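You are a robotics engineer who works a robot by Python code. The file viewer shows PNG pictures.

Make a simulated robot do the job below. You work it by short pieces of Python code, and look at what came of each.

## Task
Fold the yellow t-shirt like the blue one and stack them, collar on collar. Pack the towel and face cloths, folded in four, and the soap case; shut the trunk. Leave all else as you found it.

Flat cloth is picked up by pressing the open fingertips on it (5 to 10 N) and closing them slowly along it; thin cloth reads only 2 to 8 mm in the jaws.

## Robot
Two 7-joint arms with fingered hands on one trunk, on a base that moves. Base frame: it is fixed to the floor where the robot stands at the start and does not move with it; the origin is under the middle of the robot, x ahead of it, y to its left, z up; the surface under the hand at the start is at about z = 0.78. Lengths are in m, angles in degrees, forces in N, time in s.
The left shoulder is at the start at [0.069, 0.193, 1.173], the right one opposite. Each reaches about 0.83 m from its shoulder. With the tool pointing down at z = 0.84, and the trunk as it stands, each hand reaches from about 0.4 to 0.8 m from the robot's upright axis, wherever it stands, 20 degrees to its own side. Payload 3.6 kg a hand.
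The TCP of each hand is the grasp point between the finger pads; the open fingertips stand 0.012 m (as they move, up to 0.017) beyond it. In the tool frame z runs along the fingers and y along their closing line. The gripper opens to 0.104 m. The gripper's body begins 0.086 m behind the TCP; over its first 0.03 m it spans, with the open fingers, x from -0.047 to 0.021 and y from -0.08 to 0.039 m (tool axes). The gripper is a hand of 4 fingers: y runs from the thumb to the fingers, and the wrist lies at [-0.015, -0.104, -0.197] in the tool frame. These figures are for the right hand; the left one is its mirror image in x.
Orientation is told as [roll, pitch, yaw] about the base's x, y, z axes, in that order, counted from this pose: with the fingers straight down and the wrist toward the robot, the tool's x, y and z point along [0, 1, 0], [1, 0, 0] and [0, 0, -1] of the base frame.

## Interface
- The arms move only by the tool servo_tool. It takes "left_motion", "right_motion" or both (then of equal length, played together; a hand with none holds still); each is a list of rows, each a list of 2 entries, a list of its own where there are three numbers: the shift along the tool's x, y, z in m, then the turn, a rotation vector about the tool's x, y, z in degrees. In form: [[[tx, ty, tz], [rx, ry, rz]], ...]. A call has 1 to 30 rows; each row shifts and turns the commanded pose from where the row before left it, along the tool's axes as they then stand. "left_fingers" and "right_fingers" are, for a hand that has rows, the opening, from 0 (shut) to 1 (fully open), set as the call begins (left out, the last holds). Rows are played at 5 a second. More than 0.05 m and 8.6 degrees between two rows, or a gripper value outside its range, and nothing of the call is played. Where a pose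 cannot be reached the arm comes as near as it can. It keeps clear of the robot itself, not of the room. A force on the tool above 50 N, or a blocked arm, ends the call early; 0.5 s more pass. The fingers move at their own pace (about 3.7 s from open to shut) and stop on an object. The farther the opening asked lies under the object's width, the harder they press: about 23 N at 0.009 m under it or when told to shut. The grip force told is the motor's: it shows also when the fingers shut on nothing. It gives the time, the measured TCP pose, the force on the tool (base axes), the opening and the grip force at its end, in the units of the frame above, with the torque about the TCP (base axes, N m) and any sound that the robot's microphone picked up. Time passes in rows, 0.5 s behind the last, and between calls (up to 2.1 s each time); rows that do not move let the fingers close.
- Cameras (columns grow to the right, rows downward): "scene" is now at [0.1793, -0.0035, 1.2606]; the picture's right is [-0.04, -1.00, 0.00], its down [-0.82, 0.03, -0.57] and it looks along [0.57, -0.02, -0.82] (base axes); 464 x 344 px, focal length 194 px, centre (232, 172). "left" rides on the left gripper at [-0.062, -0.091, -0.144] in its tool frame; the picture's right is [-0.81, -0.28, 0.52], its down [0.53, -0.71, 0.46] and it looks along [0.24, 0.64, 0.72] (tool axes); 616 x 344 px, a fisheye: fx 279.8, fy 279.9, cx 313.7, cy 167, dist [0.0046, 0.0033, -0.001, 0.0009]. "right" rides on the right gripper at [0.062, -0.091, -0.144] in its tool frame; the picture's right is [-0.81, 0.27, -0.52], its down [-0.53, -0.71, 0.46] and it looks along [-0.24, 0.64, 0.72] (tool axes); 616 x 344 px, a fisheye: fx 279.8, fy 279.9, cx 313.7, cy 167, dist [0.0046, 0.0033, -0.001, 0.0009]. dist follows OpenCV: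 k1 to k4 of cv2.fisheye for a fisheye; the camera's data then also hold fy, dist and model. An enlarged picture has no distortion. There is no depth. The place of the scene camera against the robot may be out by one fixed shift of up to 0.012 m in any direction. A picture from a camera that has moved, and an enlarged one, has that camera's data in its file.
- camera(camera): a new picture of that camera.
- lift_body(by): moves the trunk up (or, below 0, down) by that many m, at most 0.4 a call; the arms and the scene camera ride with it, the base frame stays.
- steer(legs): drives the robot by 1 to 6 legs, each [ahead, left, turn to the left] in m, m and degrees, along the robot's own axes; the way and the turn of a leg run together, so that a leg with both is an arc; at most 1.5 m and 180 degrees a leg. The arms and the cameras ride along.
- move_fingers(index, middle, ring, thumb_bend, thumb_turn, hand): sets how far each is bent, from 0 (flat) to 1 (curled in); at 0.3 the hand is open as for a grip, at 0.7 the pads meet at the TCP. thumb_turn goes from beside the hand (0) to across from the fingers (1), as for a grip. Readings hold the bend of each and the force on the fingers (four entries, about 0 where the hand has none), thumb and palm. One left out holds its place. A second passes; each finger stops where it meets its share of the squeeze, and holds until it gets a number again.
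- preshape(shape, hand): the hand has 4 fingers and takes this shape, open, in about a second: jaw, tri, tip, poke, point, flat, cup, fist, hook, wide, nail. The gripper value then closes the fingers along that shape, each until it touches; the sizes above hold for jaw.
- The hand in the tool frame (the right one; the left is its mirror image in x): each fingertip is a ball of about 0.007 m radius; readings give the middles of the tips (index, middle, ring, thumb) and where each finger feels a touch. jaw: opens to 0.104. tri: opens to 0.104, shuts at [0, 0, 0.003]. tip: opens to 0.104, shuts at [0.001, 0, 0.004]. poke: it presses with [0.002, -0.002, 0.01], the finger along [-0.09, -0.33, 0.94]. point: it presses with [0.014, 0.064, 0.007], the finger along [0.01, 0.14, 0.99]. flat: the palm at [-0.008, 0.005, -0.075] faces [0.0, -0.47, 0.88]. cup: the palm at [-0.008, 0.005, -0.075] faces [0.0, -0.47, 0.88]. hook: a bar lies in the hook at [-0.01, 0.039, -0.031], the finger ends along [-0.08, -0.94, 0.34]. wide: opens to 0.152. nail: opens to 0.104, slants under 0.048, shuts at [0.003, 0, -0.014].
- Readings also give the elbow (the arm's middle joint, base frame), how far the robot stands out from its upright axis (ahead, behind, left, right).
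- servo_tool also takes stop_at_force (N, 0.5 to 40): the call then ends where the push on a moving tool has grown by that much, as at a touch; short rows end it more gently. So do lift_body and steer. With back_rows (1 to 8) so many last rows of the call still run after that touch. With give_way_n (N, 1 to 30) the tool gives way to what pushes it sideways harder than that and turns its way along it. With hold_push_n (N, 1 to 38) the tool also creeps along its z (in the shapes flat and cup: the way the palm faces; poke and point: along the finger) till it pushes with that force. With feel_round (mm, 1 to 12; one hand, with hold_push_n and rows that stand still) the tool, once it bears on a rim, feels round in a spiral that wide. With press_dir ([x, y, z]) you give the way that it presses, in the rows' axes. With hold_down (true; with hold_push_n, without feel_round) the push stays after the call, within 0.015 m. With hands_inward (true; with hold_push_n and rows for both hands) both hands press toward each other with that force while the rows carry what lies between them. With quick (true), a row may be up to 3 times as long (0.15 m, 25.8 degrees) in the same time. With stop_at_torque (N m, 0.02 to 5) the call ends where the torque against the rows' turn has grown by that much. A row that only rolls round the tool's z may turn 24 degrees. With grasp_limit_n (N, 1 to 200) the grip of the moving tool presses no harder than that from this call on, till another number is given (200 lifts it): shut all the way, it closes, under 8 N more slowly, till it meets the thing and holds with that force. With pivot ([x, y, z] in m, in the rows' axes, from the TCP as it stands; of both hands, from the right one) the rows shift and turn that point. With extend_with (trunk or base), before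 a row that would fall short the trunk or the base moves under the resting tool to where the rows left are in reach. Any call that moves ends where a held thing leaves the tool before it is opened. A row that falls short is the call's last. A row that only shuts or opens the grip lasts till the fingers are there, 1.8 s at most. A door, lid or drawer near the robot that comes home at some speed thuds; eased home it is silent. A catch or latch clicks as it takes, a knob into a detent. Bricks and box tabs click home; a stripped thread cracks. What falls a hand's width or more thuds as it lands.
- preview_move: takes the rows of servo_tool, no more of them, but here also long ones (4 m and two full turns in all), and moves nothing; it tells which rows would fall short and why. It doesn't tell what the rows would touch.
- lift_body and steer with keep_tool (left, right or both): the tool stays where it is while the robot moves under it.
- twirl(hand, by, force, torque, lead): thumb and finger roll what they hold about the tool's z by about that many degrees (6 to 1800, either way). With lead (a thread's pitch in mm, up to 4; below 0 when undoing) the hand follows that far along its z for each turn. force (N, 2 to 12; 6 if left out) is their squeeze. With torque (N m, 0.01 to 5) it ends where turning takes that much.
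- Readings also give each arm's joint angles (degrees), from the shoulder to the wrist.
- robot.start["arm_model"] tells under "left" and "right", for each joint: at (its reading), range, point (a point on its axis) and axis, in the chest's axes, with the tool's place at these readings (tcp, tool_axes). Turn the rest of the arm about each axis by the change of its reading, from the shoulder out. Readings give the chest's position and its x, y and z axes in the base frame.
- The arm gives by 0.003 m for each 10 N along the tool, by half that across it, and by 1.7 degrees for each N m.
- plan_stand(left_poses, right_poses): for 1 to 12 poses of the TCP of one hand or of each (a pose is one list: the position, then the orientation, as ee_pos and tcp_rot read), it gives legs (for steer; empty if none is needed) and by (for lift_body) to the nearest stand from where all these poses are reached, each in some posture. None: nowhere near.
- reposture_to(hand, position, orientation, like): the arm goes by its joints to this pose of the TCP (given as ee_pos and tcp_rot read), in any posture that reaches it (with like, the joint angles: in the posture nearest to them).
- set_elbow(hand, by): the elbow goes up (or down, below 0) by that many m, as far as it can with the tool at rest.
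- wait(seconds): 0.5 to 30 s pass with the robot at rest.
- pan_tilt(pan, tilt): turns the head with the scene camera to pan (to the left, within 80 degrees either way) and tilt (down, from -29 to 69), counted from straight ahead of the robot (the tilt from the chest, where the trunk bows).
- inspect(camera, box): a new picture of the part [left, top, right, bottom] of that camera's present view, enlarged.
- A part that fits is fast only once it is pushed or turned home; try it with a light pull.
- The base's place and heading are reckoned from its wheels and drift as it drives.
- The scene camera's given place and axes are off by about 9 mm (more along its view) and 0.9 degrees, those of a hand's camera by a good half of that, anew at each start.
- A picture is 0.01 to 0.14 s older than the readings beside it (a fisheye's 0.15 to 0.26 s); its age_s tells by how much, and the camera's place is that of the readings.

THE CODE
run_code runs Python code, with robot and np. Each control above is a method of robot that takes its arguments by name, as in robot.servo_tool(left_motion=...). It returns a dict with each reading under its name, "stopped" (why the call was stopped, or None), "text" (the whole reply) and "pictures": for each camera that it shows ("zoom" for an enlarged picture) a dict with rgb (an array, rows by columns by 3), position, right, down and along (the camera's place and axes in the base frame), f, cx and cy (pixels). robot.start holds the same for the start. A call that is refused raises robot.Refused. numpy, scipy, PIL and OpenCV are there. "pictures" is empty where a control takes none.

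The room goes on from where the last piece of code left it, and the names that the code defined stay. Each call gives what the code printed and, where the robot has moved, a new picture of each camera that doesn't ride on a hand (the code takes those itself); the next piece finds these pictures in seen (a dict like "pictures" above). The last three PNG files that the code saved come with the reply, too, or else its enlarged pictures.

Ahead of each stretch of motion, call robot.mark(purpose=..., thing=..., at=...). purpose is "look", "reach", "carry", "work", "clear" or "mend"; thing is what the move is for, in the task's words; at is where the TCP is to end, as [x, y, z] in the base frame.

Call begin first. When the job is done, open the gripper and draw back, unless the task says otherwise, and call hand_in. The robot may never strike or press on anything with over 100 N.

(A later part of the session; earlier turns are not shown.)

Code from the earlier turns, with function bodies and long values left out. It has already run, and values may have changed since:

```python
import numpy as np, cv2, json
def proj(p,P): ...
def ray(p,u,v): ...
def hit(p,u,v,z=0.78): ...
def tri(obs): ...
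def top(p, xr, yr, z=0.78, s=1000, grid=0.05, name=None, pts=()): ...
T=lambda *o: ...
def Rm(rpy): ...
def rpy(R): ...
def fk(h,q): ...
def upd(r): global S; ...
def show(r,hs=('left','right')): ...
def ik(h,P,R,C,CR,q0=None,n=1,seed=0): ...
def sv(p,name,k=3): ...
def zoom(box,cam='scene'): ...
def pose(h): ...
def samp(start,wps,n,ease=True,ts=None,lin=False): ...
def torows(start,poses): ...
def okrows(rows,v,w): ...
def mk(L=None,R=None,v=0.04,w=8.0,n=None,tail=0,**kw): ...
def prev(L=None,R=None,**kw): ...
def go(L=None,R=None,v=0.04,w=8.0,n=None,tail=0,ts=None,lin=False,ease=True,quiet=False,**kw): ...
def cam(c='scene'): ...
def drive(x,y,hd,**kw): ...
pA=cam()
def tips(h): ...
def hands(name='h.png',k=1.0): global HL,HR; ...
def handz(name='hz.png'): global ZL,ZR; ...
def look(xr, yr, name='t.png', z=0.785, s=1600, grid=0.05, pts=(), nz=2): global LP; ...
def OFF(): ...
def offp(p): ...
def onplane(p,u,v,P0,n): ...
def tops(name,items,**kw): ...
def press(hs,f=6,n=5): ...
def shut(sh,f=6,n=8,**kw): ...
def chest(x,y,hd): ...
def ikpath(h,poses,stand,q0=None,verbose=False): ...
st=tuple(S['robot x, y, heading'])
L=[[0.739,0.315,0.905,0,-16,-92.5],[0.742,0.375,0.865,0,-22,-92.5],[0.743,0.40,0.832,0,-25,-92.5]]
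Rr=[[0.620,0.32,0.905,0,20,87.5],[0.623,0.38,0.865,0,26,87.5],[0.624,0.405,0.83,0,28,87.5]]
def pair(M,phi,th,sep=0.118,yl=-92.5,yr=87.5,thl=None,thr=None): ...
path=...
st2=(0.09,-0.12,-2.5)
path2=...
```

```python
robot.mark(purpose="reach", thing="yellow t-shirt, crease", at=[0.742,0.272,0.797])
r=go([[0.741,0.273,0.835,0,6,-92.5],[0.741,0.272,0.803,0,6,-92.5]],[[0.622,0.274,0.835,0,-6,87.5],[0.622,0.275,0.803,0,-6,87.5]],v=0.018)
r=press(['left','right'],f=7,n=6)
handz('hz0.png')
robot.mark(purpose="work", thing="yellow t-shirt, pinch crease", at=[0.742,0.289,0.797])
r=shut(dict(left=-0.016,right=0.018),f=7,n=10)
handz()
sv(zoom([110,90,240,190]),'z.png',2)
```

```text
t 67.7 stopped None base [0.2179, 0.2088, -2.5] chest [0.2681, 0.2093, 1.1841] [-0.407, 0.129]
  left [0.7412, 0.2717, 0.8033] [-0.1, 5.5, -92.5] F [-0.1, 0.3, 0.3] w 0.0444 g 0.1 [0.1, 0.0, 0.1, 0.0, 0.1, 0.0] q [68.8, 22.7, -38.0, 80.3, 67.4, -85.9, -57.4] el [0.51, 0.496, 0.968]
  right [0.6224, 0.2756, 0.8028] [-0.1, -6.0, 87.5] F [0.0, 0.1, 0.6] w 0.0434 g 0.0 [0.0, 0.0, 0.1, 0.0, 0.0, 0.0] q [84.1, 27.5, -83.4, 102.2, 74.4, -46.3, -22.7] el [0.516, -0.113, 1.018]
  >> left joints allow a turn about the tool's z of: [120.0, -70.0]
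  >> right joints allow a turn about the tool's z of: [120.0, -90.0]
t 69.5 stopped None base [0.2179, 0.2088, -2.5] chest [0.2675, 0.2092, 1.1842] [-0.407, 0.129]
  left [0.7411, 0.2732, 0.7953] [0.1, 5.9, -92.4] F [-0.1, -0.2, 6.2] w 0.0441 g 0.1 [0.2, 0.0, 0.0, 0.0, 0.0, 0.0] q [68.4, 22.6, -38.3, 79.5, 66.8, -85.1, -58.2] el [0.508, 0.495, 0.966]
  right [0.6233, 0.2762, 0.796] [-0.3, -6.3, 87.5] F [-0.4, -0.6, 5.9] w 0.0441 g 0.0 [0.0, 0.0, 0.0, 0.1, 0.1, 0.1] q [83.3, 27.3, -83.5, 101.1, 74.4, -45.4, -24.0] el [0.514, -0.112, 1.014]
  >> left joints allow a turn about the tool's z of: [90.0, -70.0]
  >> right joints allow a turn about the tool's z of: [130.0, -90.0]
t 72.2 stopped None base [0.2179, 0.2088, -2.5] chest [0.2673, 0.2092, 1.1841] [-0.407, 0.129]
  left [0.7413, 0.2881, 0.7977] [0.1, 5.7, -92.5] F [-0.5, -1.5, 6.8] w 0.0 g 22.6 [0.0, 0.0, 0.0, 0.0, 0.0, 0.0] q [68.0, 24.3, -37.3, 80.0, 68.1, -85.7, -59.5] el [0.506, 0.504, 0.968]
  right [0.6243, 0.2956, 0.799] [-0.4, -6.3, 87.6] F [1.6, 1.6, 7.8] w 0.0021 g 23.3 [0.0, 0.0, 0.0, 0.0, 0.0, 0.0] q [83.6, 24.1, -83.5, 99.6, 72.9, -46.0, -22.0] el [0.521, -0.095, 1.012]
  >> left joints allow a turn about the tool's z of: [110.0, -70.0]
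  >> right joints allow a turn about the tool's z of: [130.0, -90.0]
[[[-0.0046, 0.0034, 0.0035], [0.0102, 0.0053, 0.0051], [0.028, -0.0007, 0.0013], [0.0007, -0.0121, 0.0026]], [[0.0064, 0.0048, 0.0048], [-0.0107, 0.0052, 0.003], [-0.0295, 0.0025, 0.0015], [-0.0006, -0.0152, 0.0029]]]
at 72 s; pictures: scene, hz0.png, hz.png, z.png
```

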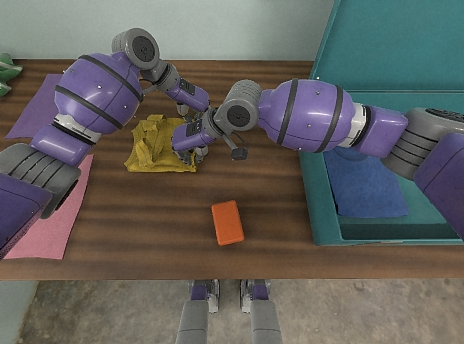

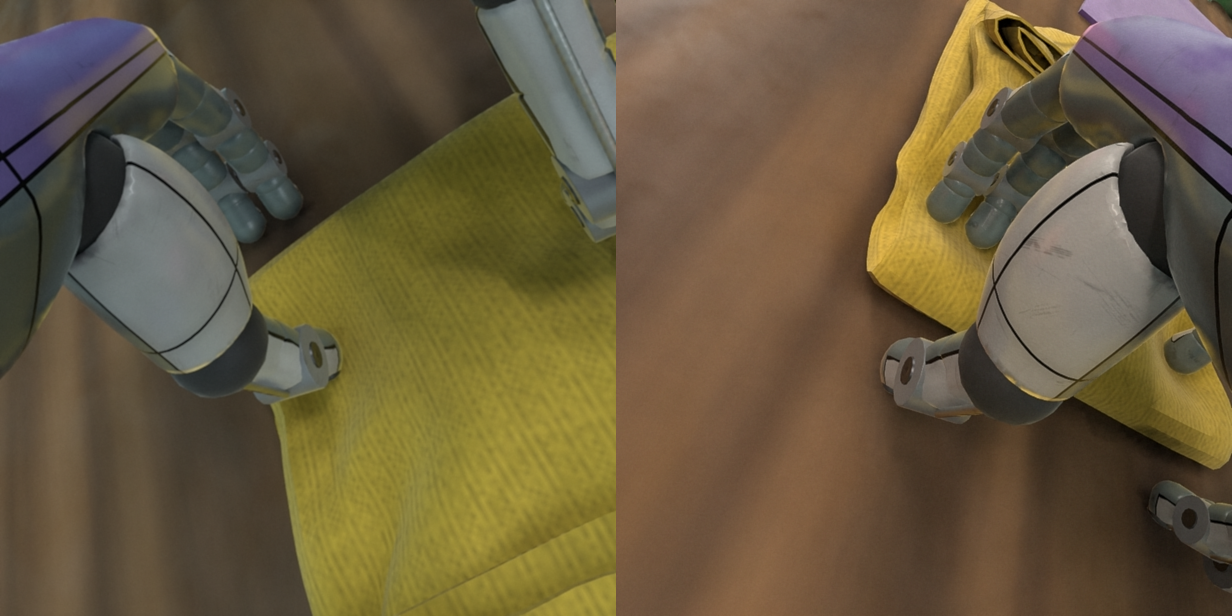

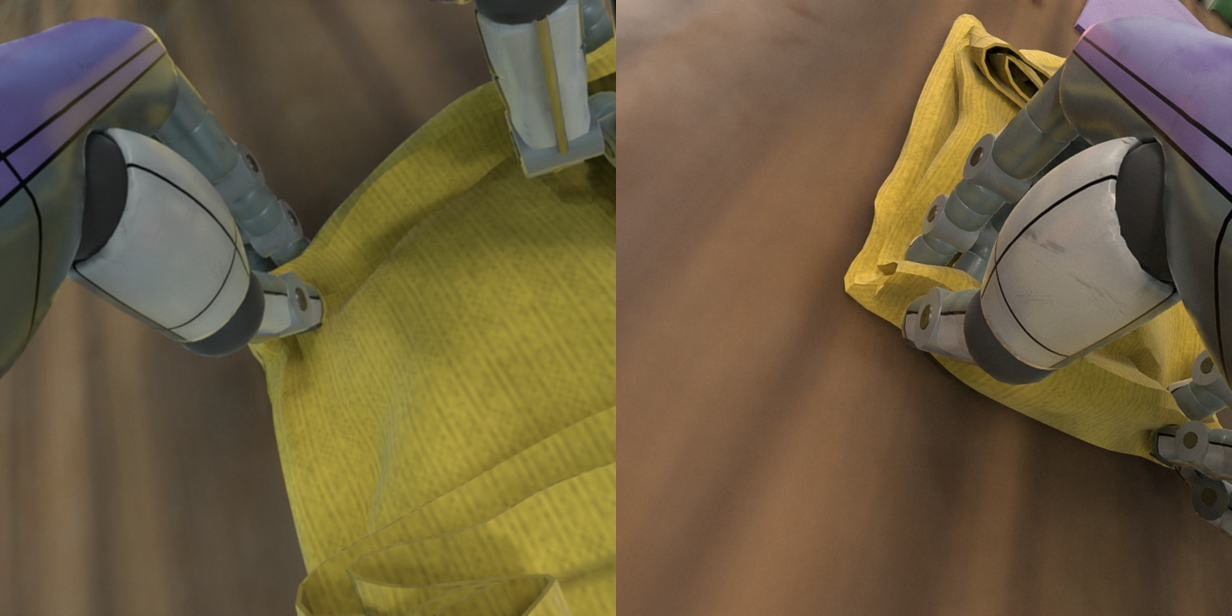

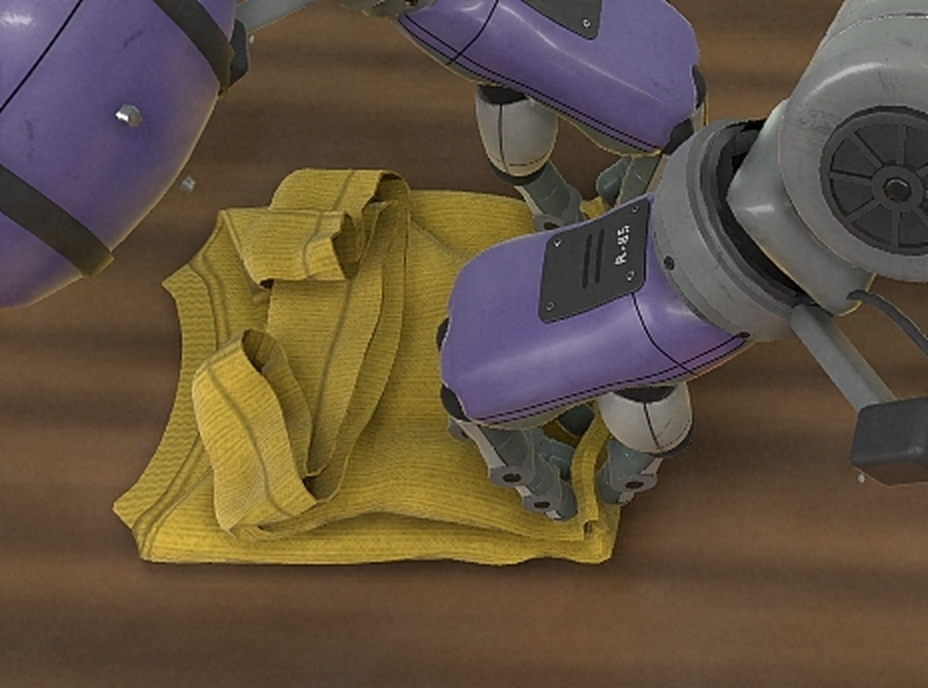

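```python
robot.mark(purpose="carry", thing="yellow t-shirt", at=[0.742,0.33,0.97])
L=[[0.741,0.296,0.85,0,4,-92.5],[0.742,0.33,0.97,0,0,-92.5]]
Rr=[[0.624,0.302,0.85,0,-4,87.5],[0.624,0.335,0.97,0,0,87.5]]
r=go(L,Rr,v=0.02)
hands()
sv(zoom([80,40,280,190]),'z.png',2)
```

```text
t 75.4 stopped None base [0.2179, 0.2088, -2.5] chest [0.2683, 0.2093, 1.1835] [-0.407, 0.129]
  left [0.7432, 0.331, 0.9672] [0.2, 0.2, -92.3] F [-1.0, 0.0, -0.1] w 0.0 g 22.7 [0.0, 0.1, 0.0, 0.0, 0.1, 0.1] q [79.8, 31.9, -28.6, 89.2, 83.8, -100.4, -49.5] el [0.531, 0.544, 1.027]
  right [0.6241, 0.335, 0.9659] [0.2, 0.0, 87.4] F [0.7, 0.3, 0.0] w 0.0 g 23.3 [0.0, 0.0, 0.0, 0.0, 0.0, 0.0] q [103.0, 14.4, -75.9, 103.8, 80.9, -66.3, -3.8] el [0.576, -0.047, 1.103]
  >> left joints allow a turn about the tool's z of: [130.0, -70.0]
  >> right joints allow a turn about the tool's z of: [130.0, -90.0]
at 76 s; pictures: scene, h.png, z.png
```

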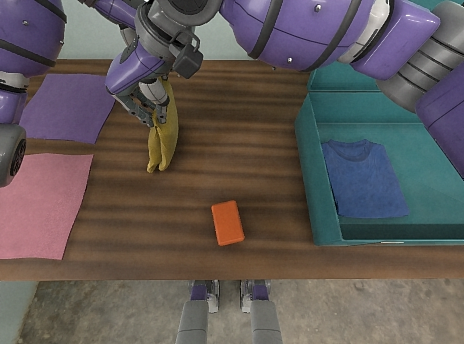

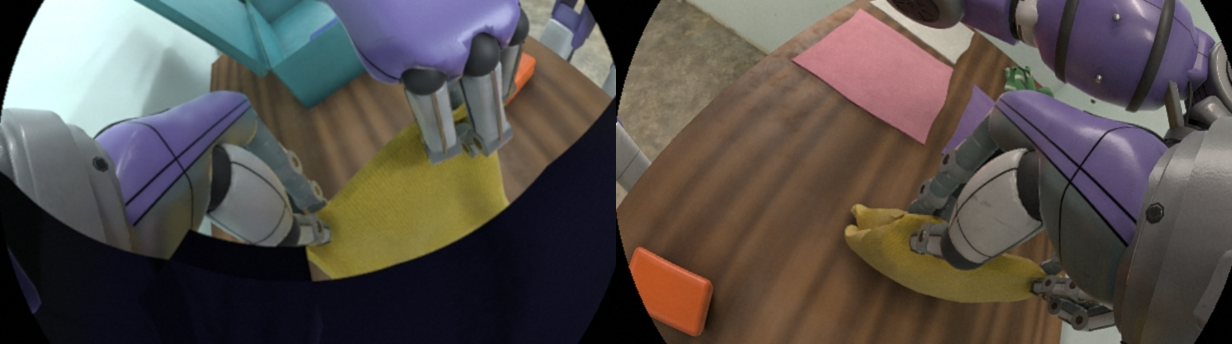

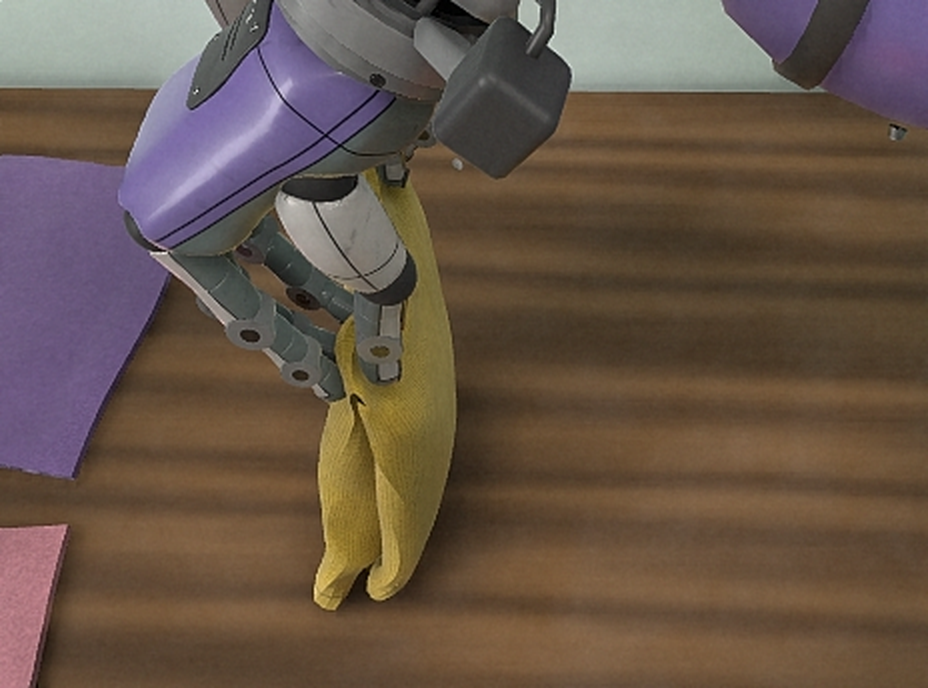

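```python
path=[pair([0.69,0.32,1.04],5,3),pair([0.72,0.28,1.10],45,18,thl=-15,thr=22),pair([0.75,0.24,1.14],90,40,thl=-32,thr=45)]
print(ikpath('left',[p[0] for p in path],st,verbose=True)); print(ikpath('right',[p[1] for p in path],st,verbose=True))
prev([p[0] for p in path],[p[1] for p in path],v=0.025,w=6)
```

```text
left [  0.75   0.32   1.04   0.    -3.   -87.5 ] True [  87.   31.  -26.   89.   87. -103.  -40.] [0.55 0.54 1.06] [0.76 0.44 1.23]
   left [  0.76   0.32   1.1    0.   -15.   -47.5 ] True [ 80.  32. -14. 110.  66. -94.  -1.] [0.53 0.55 1.03] [0.67 0.44 1.26]
   left [  0.75   0.3    1.14   0.   -32.    -2.5 ] True [  83.   25.  -31.  134.   14. -108.   42.] [0.55 0.51 1.03] [0.56 0.32 1.25]
+++
   right [ 0.63  0.32  1.04  0.    3.   92.5 ] True [111.  13. -70.  99.  92. -76. -10.] [ 0.58 -0.04  1.15] [0.65 0.22 1.24]
   right [  0.68   0.24   1.1    0.    22.   132.5 ] True [ 122.    6.  -68.   79.  104. -105.  -57.] [ 0.59 -0.01  1.21] [0.7  0.23 1.32]
   right [  0.75   0.18   1.14   0.    45.   177.5 ] True [ 129.   14.  -72.   86.   92. -109. -107.] [ 0.58 -0.05  1.24] [0.68 0.2  1.35]
+++
29 rows: every row is in reach
left fingertips at the last pose, as now bent (base frame): [[0.758, 0.293, 1.138], [0.76, 0.311, 1.137], [0.755, 0.327, 1.138], [0.744, 0.3, 1.13]]
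right fingertips at the last pose, as now bent (base frame): [[0.747, 0.175, 1.135], [0.747, 0.191, 1.134], [0.748, 0.21, 1.138], [0.76, 0.182, 1.148]]
at 76 s; pictures: scene
```

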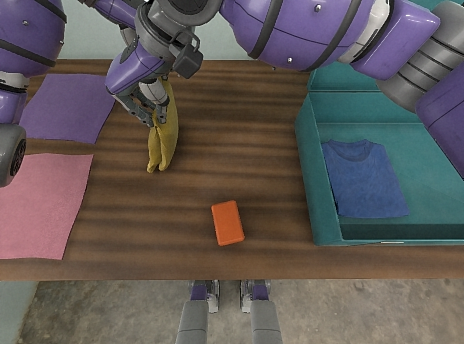

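```python
robot.mark(purpose="carry", thing="yellow t-shirt", at=[0.752,0.299,1.14])
r=go([p[0] for p in path],[p[1] for p in path],v=0.025,w=6)
hands()
sv(zoom([140,0,320,135]),'z.png',2)
```

```text
t 81.9 stopped None base [0.2179, 0.2088, -2.5] chest [0.2684, 0.2093, 1.1831] [-0.407, 0.129]
  left [0.753, 0.299, 1.1394] [-0.2, -31.8, -2.7] F [0.2, -1.3, -0.3] w 0.0 g 23.5 [0.0, 0.0, 0.0, 0.0, 0.1, 0.0] q [87.1, 30.5, -37.0, 134.1, 18.6, -106.1, 49.2] el [0.551, 0.533, 1.053]
  right [0.748, 0.1814, 1.1408] [0.3, 44.7, 177.7] F [-0.3, 1.5, -0.4] w 0.0 g 22.7 [0.0, 0.1, 0.0, 0.1, 0.1, 0.0] q [139.2, 15.9, -86.0, 85.3, 102.6, -98.9, -109.1] el [0.5609, -0.053, 1.289]
  >> left joints allow a turn about the tool's z of: [190.0, -10.0]
  >> right joints allow a turn about the tool's z of: [190.0, -60.0]
at 83 s; pictures: scene, h.png, z.png
```

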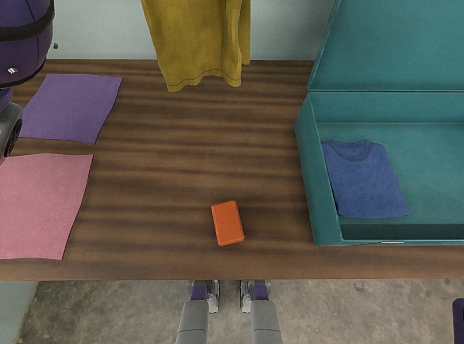

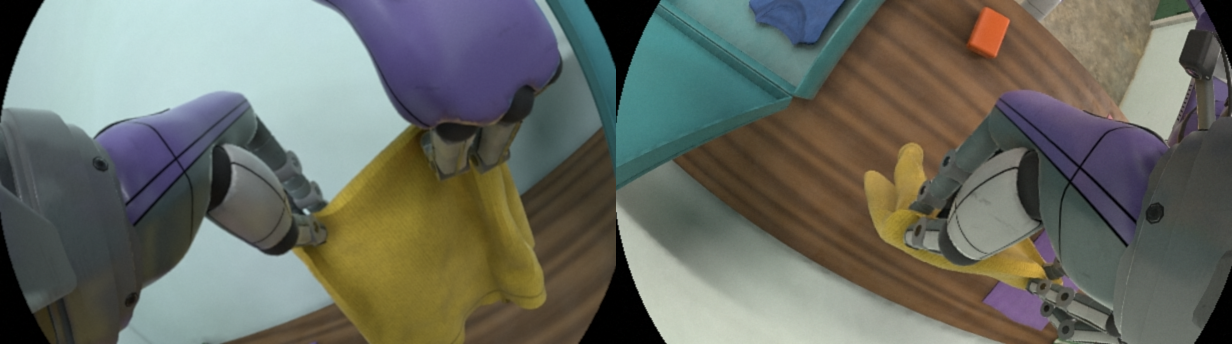

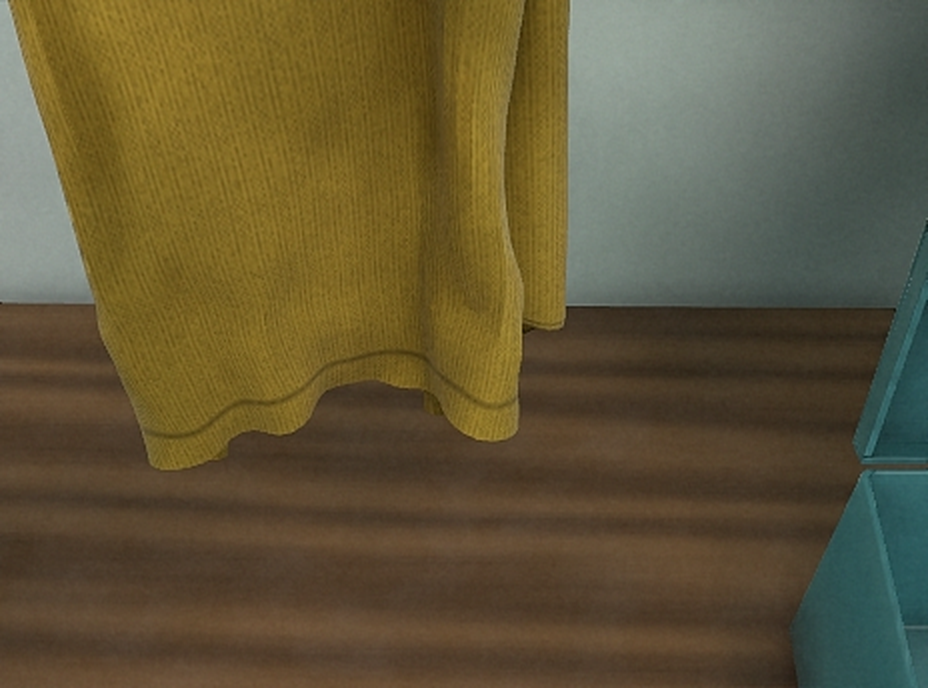

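```python
q=offp(seen['scene'])
for u,v in [(170,92),(232,87)]:
    w=ray(q,u,v); print([q['position']+w*(x-q['position'][0])/w[0] for x in (0.70,0.73,0.75)])
```

```text
[array([0.7   , 0.3118, 0.9573]), array([0.73  , 0.3225, 0.9292]), array([0.75  , 0.3296, 0.9105])]
[array([0.7   , 0.1859, 0.9647]), array([0.73  , 0.1846, 0.9373]), array([0.75  , 0.1837, 0.919 ])]
at 83 s; pictures: none, as the robot has not moved
```

```python
robot.mark(purpose="carry", thing="yellow t-shirt", at=[0.62,-0.078,1.14])
r=upd(robot.steer(legs=[[-0.115,-0.11,0],[0,-0.272,0]])); show(r)
hands()
pB=cam(); sv(pB,'s.png')
```

```text
t 87.0 stopped None base [0.0837, -0.1622, -2.2] chest [0.1373, -0.1644, 1.1831] [-0.407, 0.129]
  left [0.6217, -0.073, 1.1393] [-0.1, -31.7, -2.6] F [-0.1, -1.2, -0.2] w 0.0 g 23.2 [0.1, 0.0, 0.0, 0.1, 0.1, 0.1] q [87.1, 30.5, -37.0, 134.0, 18.7, -106.1, 49.1] el [0.419, 0.16, 1.053]
  right [0.6165, -0.1904, 1.1402] [0.5, 45.1, 178.0] F [-0.6, 1.4, -0.2] w 0.0 g 22.8 [0.0, 0.0, 0.0, 0.1, 0.1, 0.0] q [139.2, 15.9, -86.1, 85.7, 102.4, -98.8, -108.8] el [0.43, -0.427, 1.289]
at 88 s; pictures: scene, h.png, s.png
```

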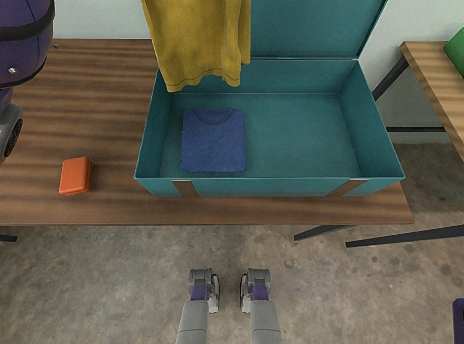

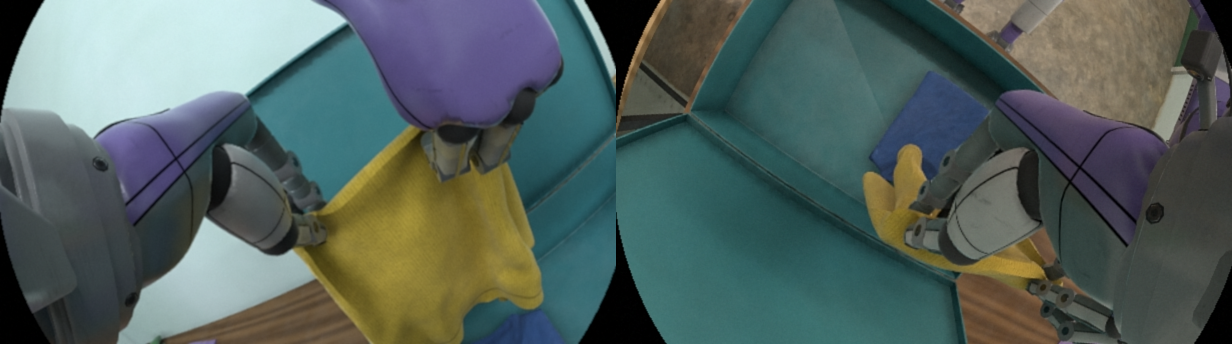

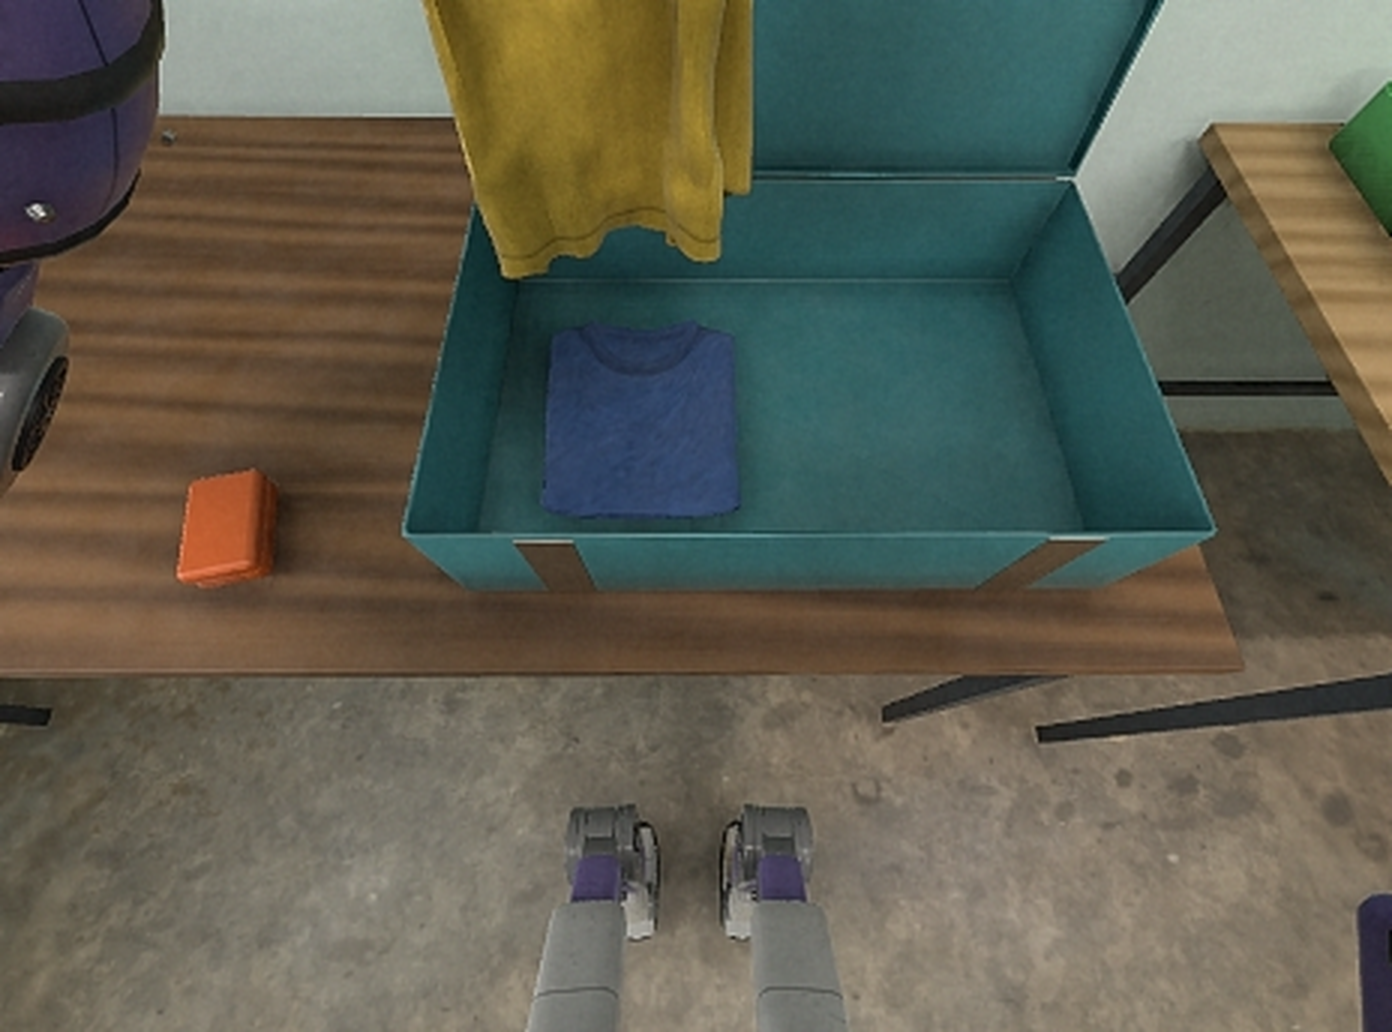

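```python
_=look((0.36,0.78),(-0.58,0.05),z=0.797,s=2000,grid=0.02)
q=offp(pB)
print('rim',[hit(q,u/3,v/3,0.90) for u,v in [(404,533),(1216,533),(1074,180)]])
print('outer bottom',[hit(q,u/3,v/3,0.781) for u,v in [(465,588),(1105,587)]])
print('floor',[hit(q,u/3,v/3,0.786) for u,v in [(517,281),(1013,280),(479,530),(1083,528)]])
# height of the blue one from two stands
pF=offp(seen['scene'])
print(tri([(offp(pA),977/3,323/3),(q,583/3,324/3)]), tri([(offp(pA),1179/3,505/3),(q,740/3,505/3)]))
```

```text
rim [array([0.4073, 0.0098, 0.9   ]), array([ 0.385 , -0.5184,  0.9   ]), array([ 0.7233, -0.5296,  0.9   ])]
outer bottom [array([0.4065, 0.0132, 0.781 ]), array([ 0.3847, -0.5227,  0.781 ])]
floor [array([ 0.7439, -0.0037,  0.786 ]), array([ 0.723 , -0.5323,  0.786 ]), array([0.4567, 0.0053, 0.786 ]), array([ 0.4365, -0.5173,  0.786 ])]
(array([ 0.6561, -0.082 ,  0.8133]), [np.float64(0.0006066808210920738), np.float64(0.0006066808210919782)]) (array([ 0.4657, -0.221 ,  0.7944]), [np.float64(0.0012722854563582268), np.float64(0.0012722854563583727)])
at 88 s; pictures: t.png
```

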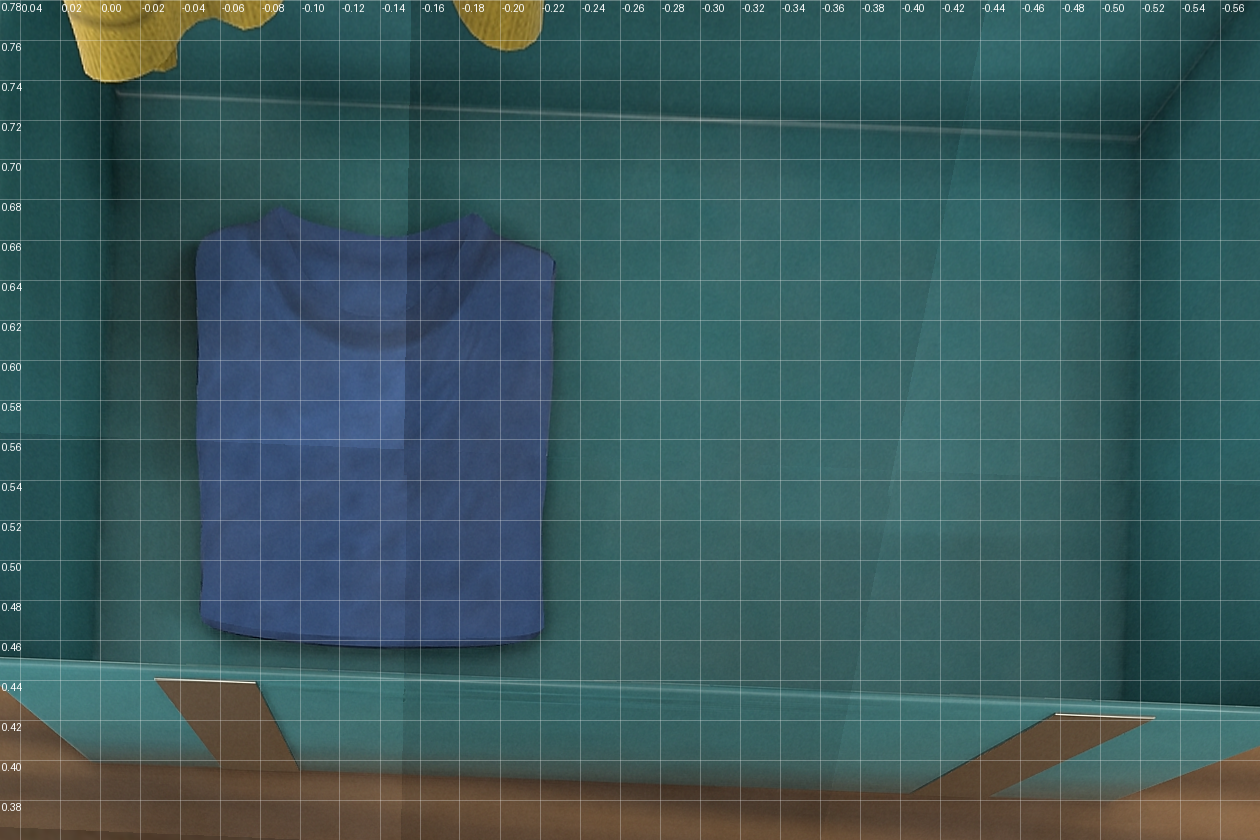

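```python
sep=0.116
pa=[pair([0.665,-0.14,1.09],90.3,0,sep,thl=-32,thr=42),pair([0.68,-0.141,1.035],90.3,0,sep,thl=-30,thr=38),pair([0.655,-0.14,0.995],90.3,0,sep,thl=-28,thr=35),pair([0.60,-0.138,0.945],90.3,0,sep,thl=-20,thr=28)]
pb=[pair([0.54,-0.137,0.89],90.3,0,sep,thl=-10,thr=18),pair([0.485,-0.136,0.845],90.3,0,sep,thl=0,thr=8)]
prev([p[0] for p in pa+pb],[p[1] for p in pa+pb],v=0.02)
robot.mark(purpose="carry", thing="yellow t-shirt onto the blue one", at=[0.487,-0.078,0.845])
r=go([p[0] for p in pa],[p[1] for p in pa],v=0.018)
hands()
sv(zoom([130,40,310,190]),'z.png',2)
```

```text
27 rows: every row is in reach
left fingertips at the last pose, as now bent (base frame): [[0.49, -0.086, 0.841], [0.492, -0.067, 0.84], [0.488, -0.05, 0.844], [0.476, -0.076, 0.842]]
right fingertips at the last pose, as now bent (base frame): [[0.479, -0.201, 0.84], [0.48, -0.183, 0.841], [0.483, -0.166, 0.845], [0.495, -0.198, 0.844]]
t 92.1 stopped None base [0.0837, -0.1625, -2.2] chest [0.1374, -0.1651, 1.1822] [-0.407, 0.129]
  left [0.6021, -0.0809, 0.9454] [-0.1, -19.7, -2.4] F [0.1, -0.5, -0.1] w 0.0 g 22.7 [0.0, 0.1, 0.0, 0.0, 0.0, 0.0] q [63.8, 35.5, -46.9, 132.0, 6.7, -91.9, 56.2] el [0.342, 0.183, 0.969]
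  right [0.5982, -0.1965, 0.9451] [0.3, 28.2, 177.8] F [-0.3, 0.9, 0.1] w 0.0 g 22.6 [0.1, 0.0, 0.1, 0.0, 0.0, 0.0] q [119.9, 16.3, -93.8, 84.3, 100.4, -90.5, -112.2] el [0.452, -0.43, 1.182]
  >> left joints allow a turn about the tool's z of: [180.0, -60.0]
  >> right joints allow a turn about the tool's z of: [180.0, -70.0]
at 92 s; pictures: scene, h.png, z.png
```

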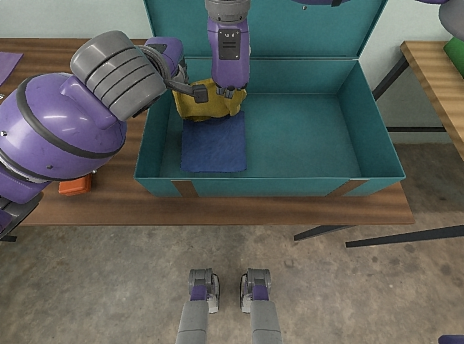

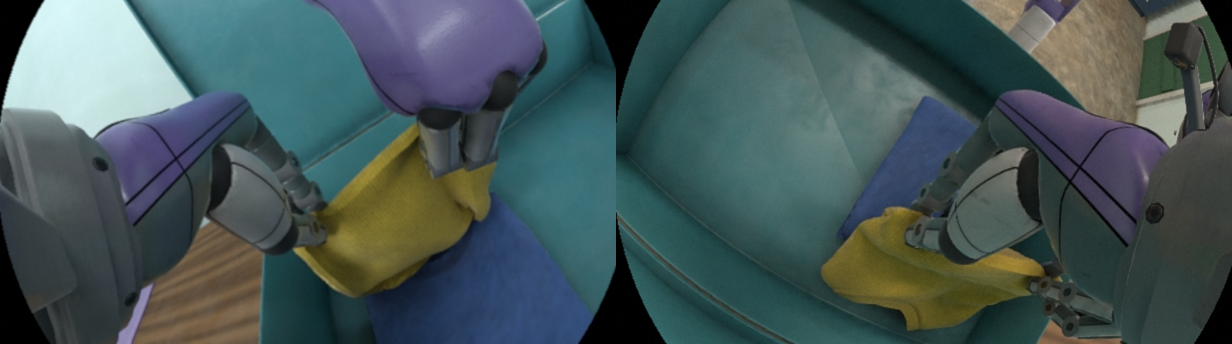

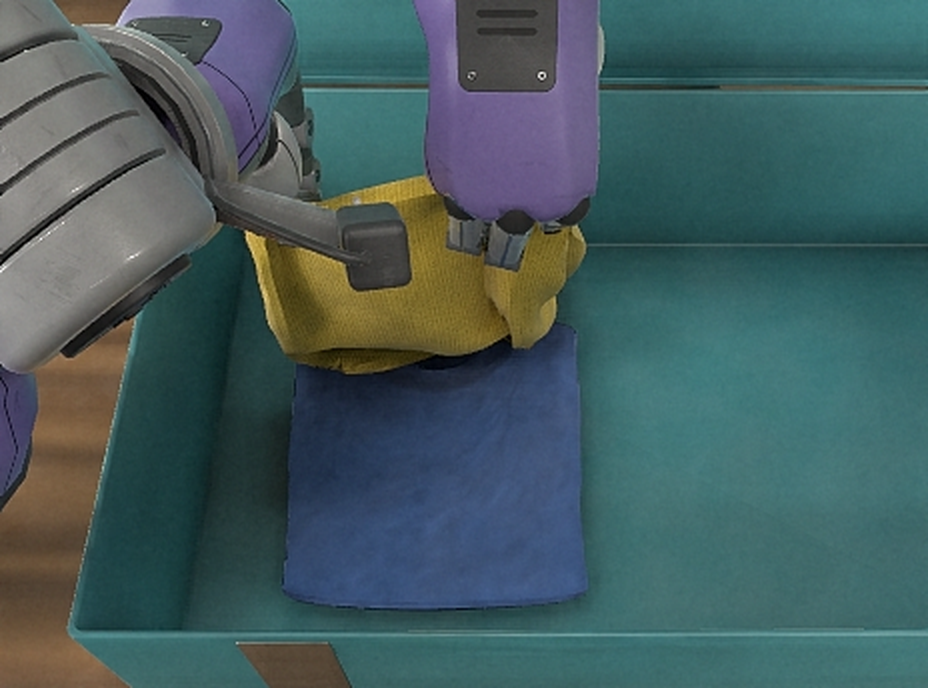

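```python
pb=[pair([0.545,-0.139,0.895],90.3,0,sep,thl=-10,thr=18),pair([0.495,-0.138,0.852],90.3,0,sep,thl=0,thr=8)]
r=go([p[0] for p in pb],[p[1] for p in pb],v=0.016)
hands()
_=look((0.38,0.76),(-0.3,0.03),z=0.825,s=2000,grid=0.02)
tops('t2.png',[(HL,(0.4,0.76),(-0.3,0.02),dict(pts=tips('left'))),(HR,(0.4,0.76),(-0.3,0.02),dict(pts=tips('right')))],s=2000,grid=0.02,z=0.825)
```

```text
t 95.0 stopped None base [0.0837, -0.1625, -2.2] chest [0.1373, -0.1651, 1.183] [-0.407, 0.129]
  left [0.4982, -0.0805, 0.8514] [-0.1, -0.1, -2.2] F [0.7, -0.6, 0.2] w 0.0 g 23.1 [0.0, 0.1, 0.0, 0.0, 0.1, 0.0] q [52.3, 36.7, -49.6, 136.5, 12.5, -99.6, 60.1] el [0.296, 0.19, 0.942]
  right [0.4918, -0.1955, 0.8522] [-0.2, 7.7, 177.9] F [-0.1, 0.8, 0.1] w 0.0 g 22.8 [0.0, 0.0, 0.1, 0.0, 0.0, 0.0] q [107.1, 18.1, -96.1, 88.7, 107.8, -90.2, -110.7] el [0.444, -0.44, 1.114]
  >> left joints allow a turn about the tool's z of: [180.0, -20.0]
  >> right joints allow a turn about the tool's z of: [180.0, -70.0]
at 95 s; pictures: scene, h.png, t.png, t2.png
```

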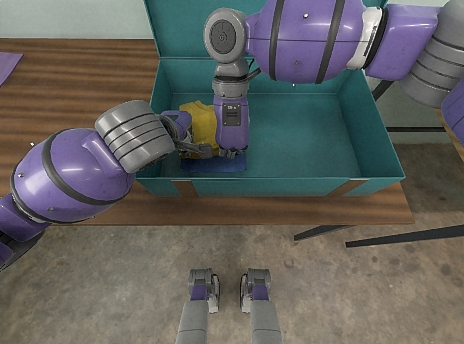

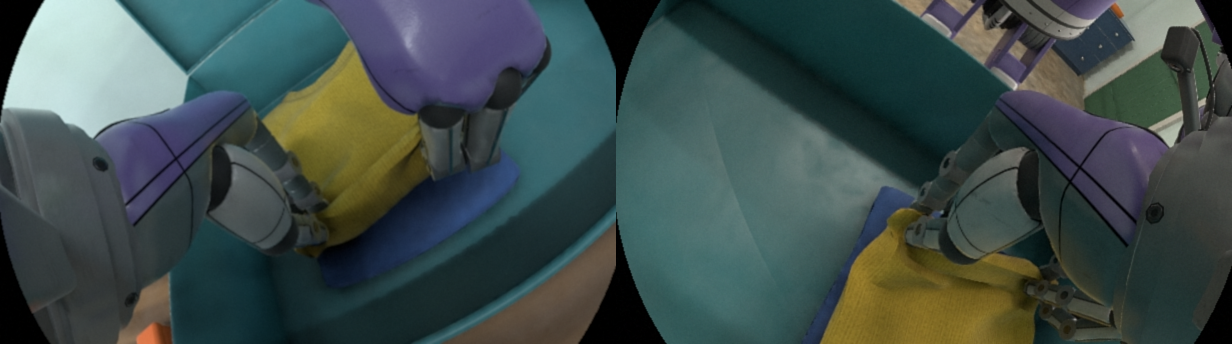

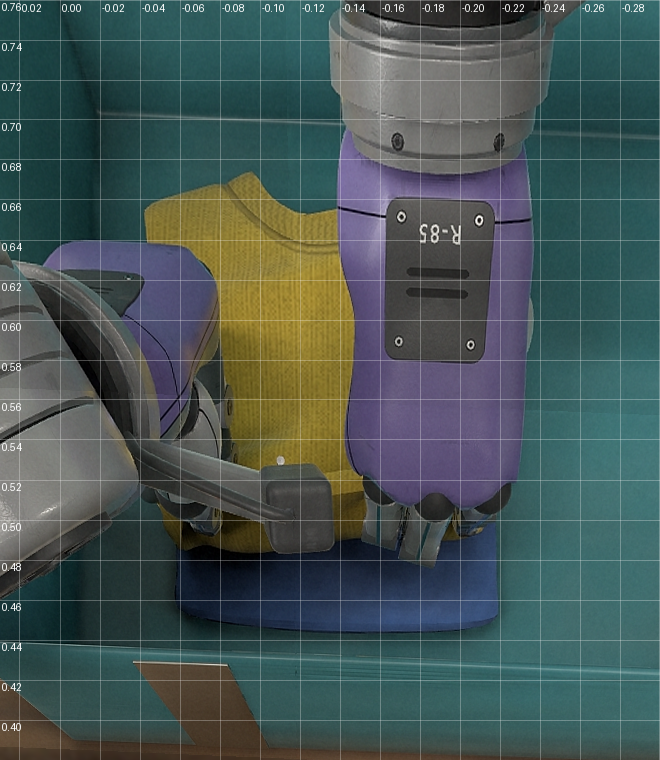

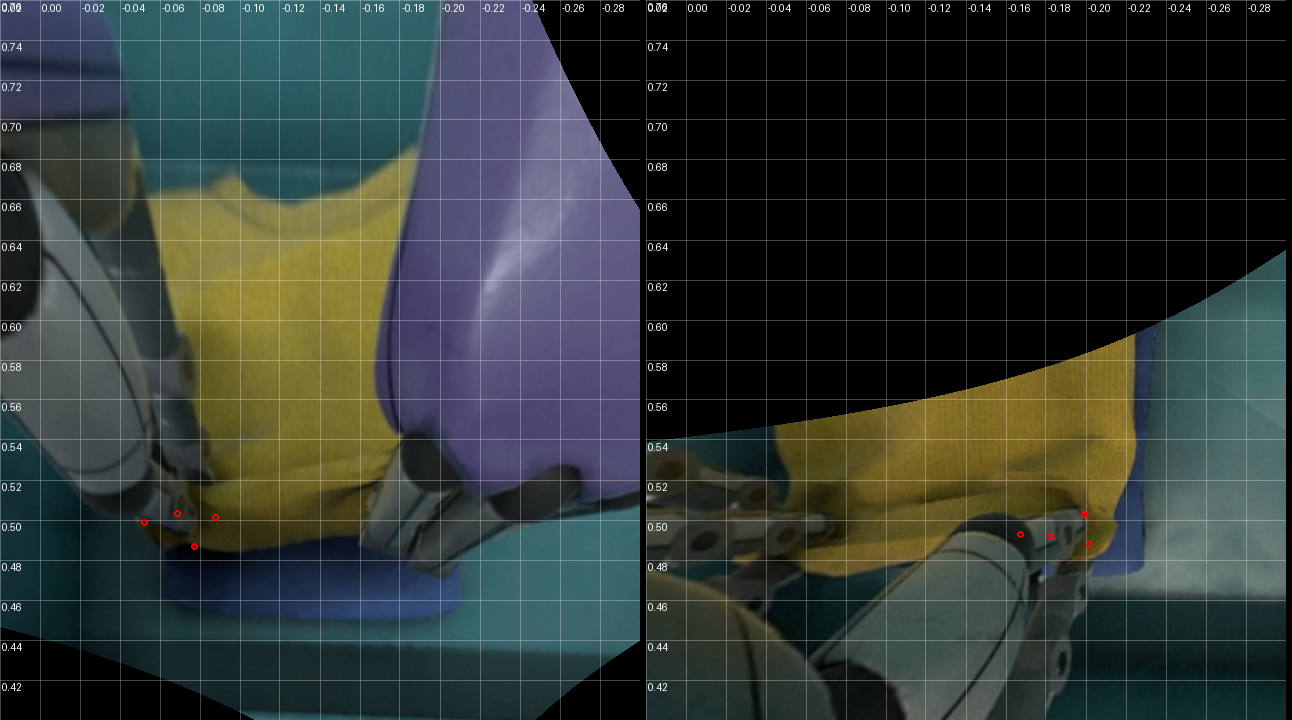

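```python
a_=pair([0.478,-0.138,0.833],90.3,0,sep,thl=2,thr=6)
r=go([a_[0]],[a_[1]],n=4,stop_at_force=4)
robot.mark(purpose="clear", thing="yellow t-shirt", at=[0.50,0.0,0.97])
a_=pair([0.474,-0.138,0.838],90.3,0,sep,thl=2,thr=6)
r=go([a_[0]],[a_[1]],n=6,left_fingers=0.3,right_fingers=0.27,quiet=True)
a_=pair([0.474,-0.138,0.875],90.3,0,sep,thl=2,thr=6)
r=go([a_[0]],[a_[1]],n=4)
handz()
hands()
sv(zoom([130,60,310,200]),'z.png',2)
```

```text
t 96.8 stopped None base [0.0837, -0.1626, -2.2] chest [0.1371, -0.1652, 1.1838] [-0.407, 0.129]
  left [0.4803, -0.0805, 0.8334] [0.3, 1.8, -2.2] F [1.3, -1.1, 1.8] w 0.0 g 23.5 [0.1, 0.0, 0.1, 0.0, 0.0, 0.0] q [49.4, 37.1, -51.1, 136.8, 10.8, -99.1, 61.0] el [0.284, 0.192, 0.937]
  right [0.4759, -0.1959, 0.8334] [-0.3, 6.1, 178.0] F [0.2, 0.8, 1.7] w 0.0 g 23.0 [0.1, 0.1, 0.0, 0.0, 0.1, 0.1] q [105.2, 18.4, -97.9, 89.7, 107.6, -88.2, -110.6] el [0.441, -0.441, 1.105]
  >> left joints allow a turn about the tool's z of: [180.0, -20.0]
  >> right joints allow a turn about the tool's z of: [180.0, -70.0]
t 99.5 stopped None base [0.0837, -0.1625, -2.2] chest [0.1372, -0.1652, 1.1833] [-0.407, 0.129]
  left [0.4759, -0.0805, 0.8748] [0.2, 1.8, -2.2] F [-0.1, 0.1, 0.0] w 0.0333 g 0.2 [0.1, 0.0, 0.1, 0.1, 0.0, 0.1] q [54.2, 35.7, -48.9, 141.6, 16.1, -107.5, 61.2] el [0.305, 0.185, 0.945]
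  right [0.4715, -0.1961, 0.8746] [0.2, 6.0, 177.5] F [0.2, 0.3, 0.2] w 0.0297 g 0.0 [0.1, 0.1, 0.0, 0.0, 0.0, 0.0] q [108.7, 19.6, -95.1, 93.7, 110.7, -91.1, -106.4] el [0.443, -0.448, 1.124]
  >> left joints allow a turn about the tool's z of: [180.0, -10.0]
  >> right joints allow a turn about the tool's z of: [180.0, -70.0]
at 100 s; pictures: scene, hz.png, h.png, z.png
```

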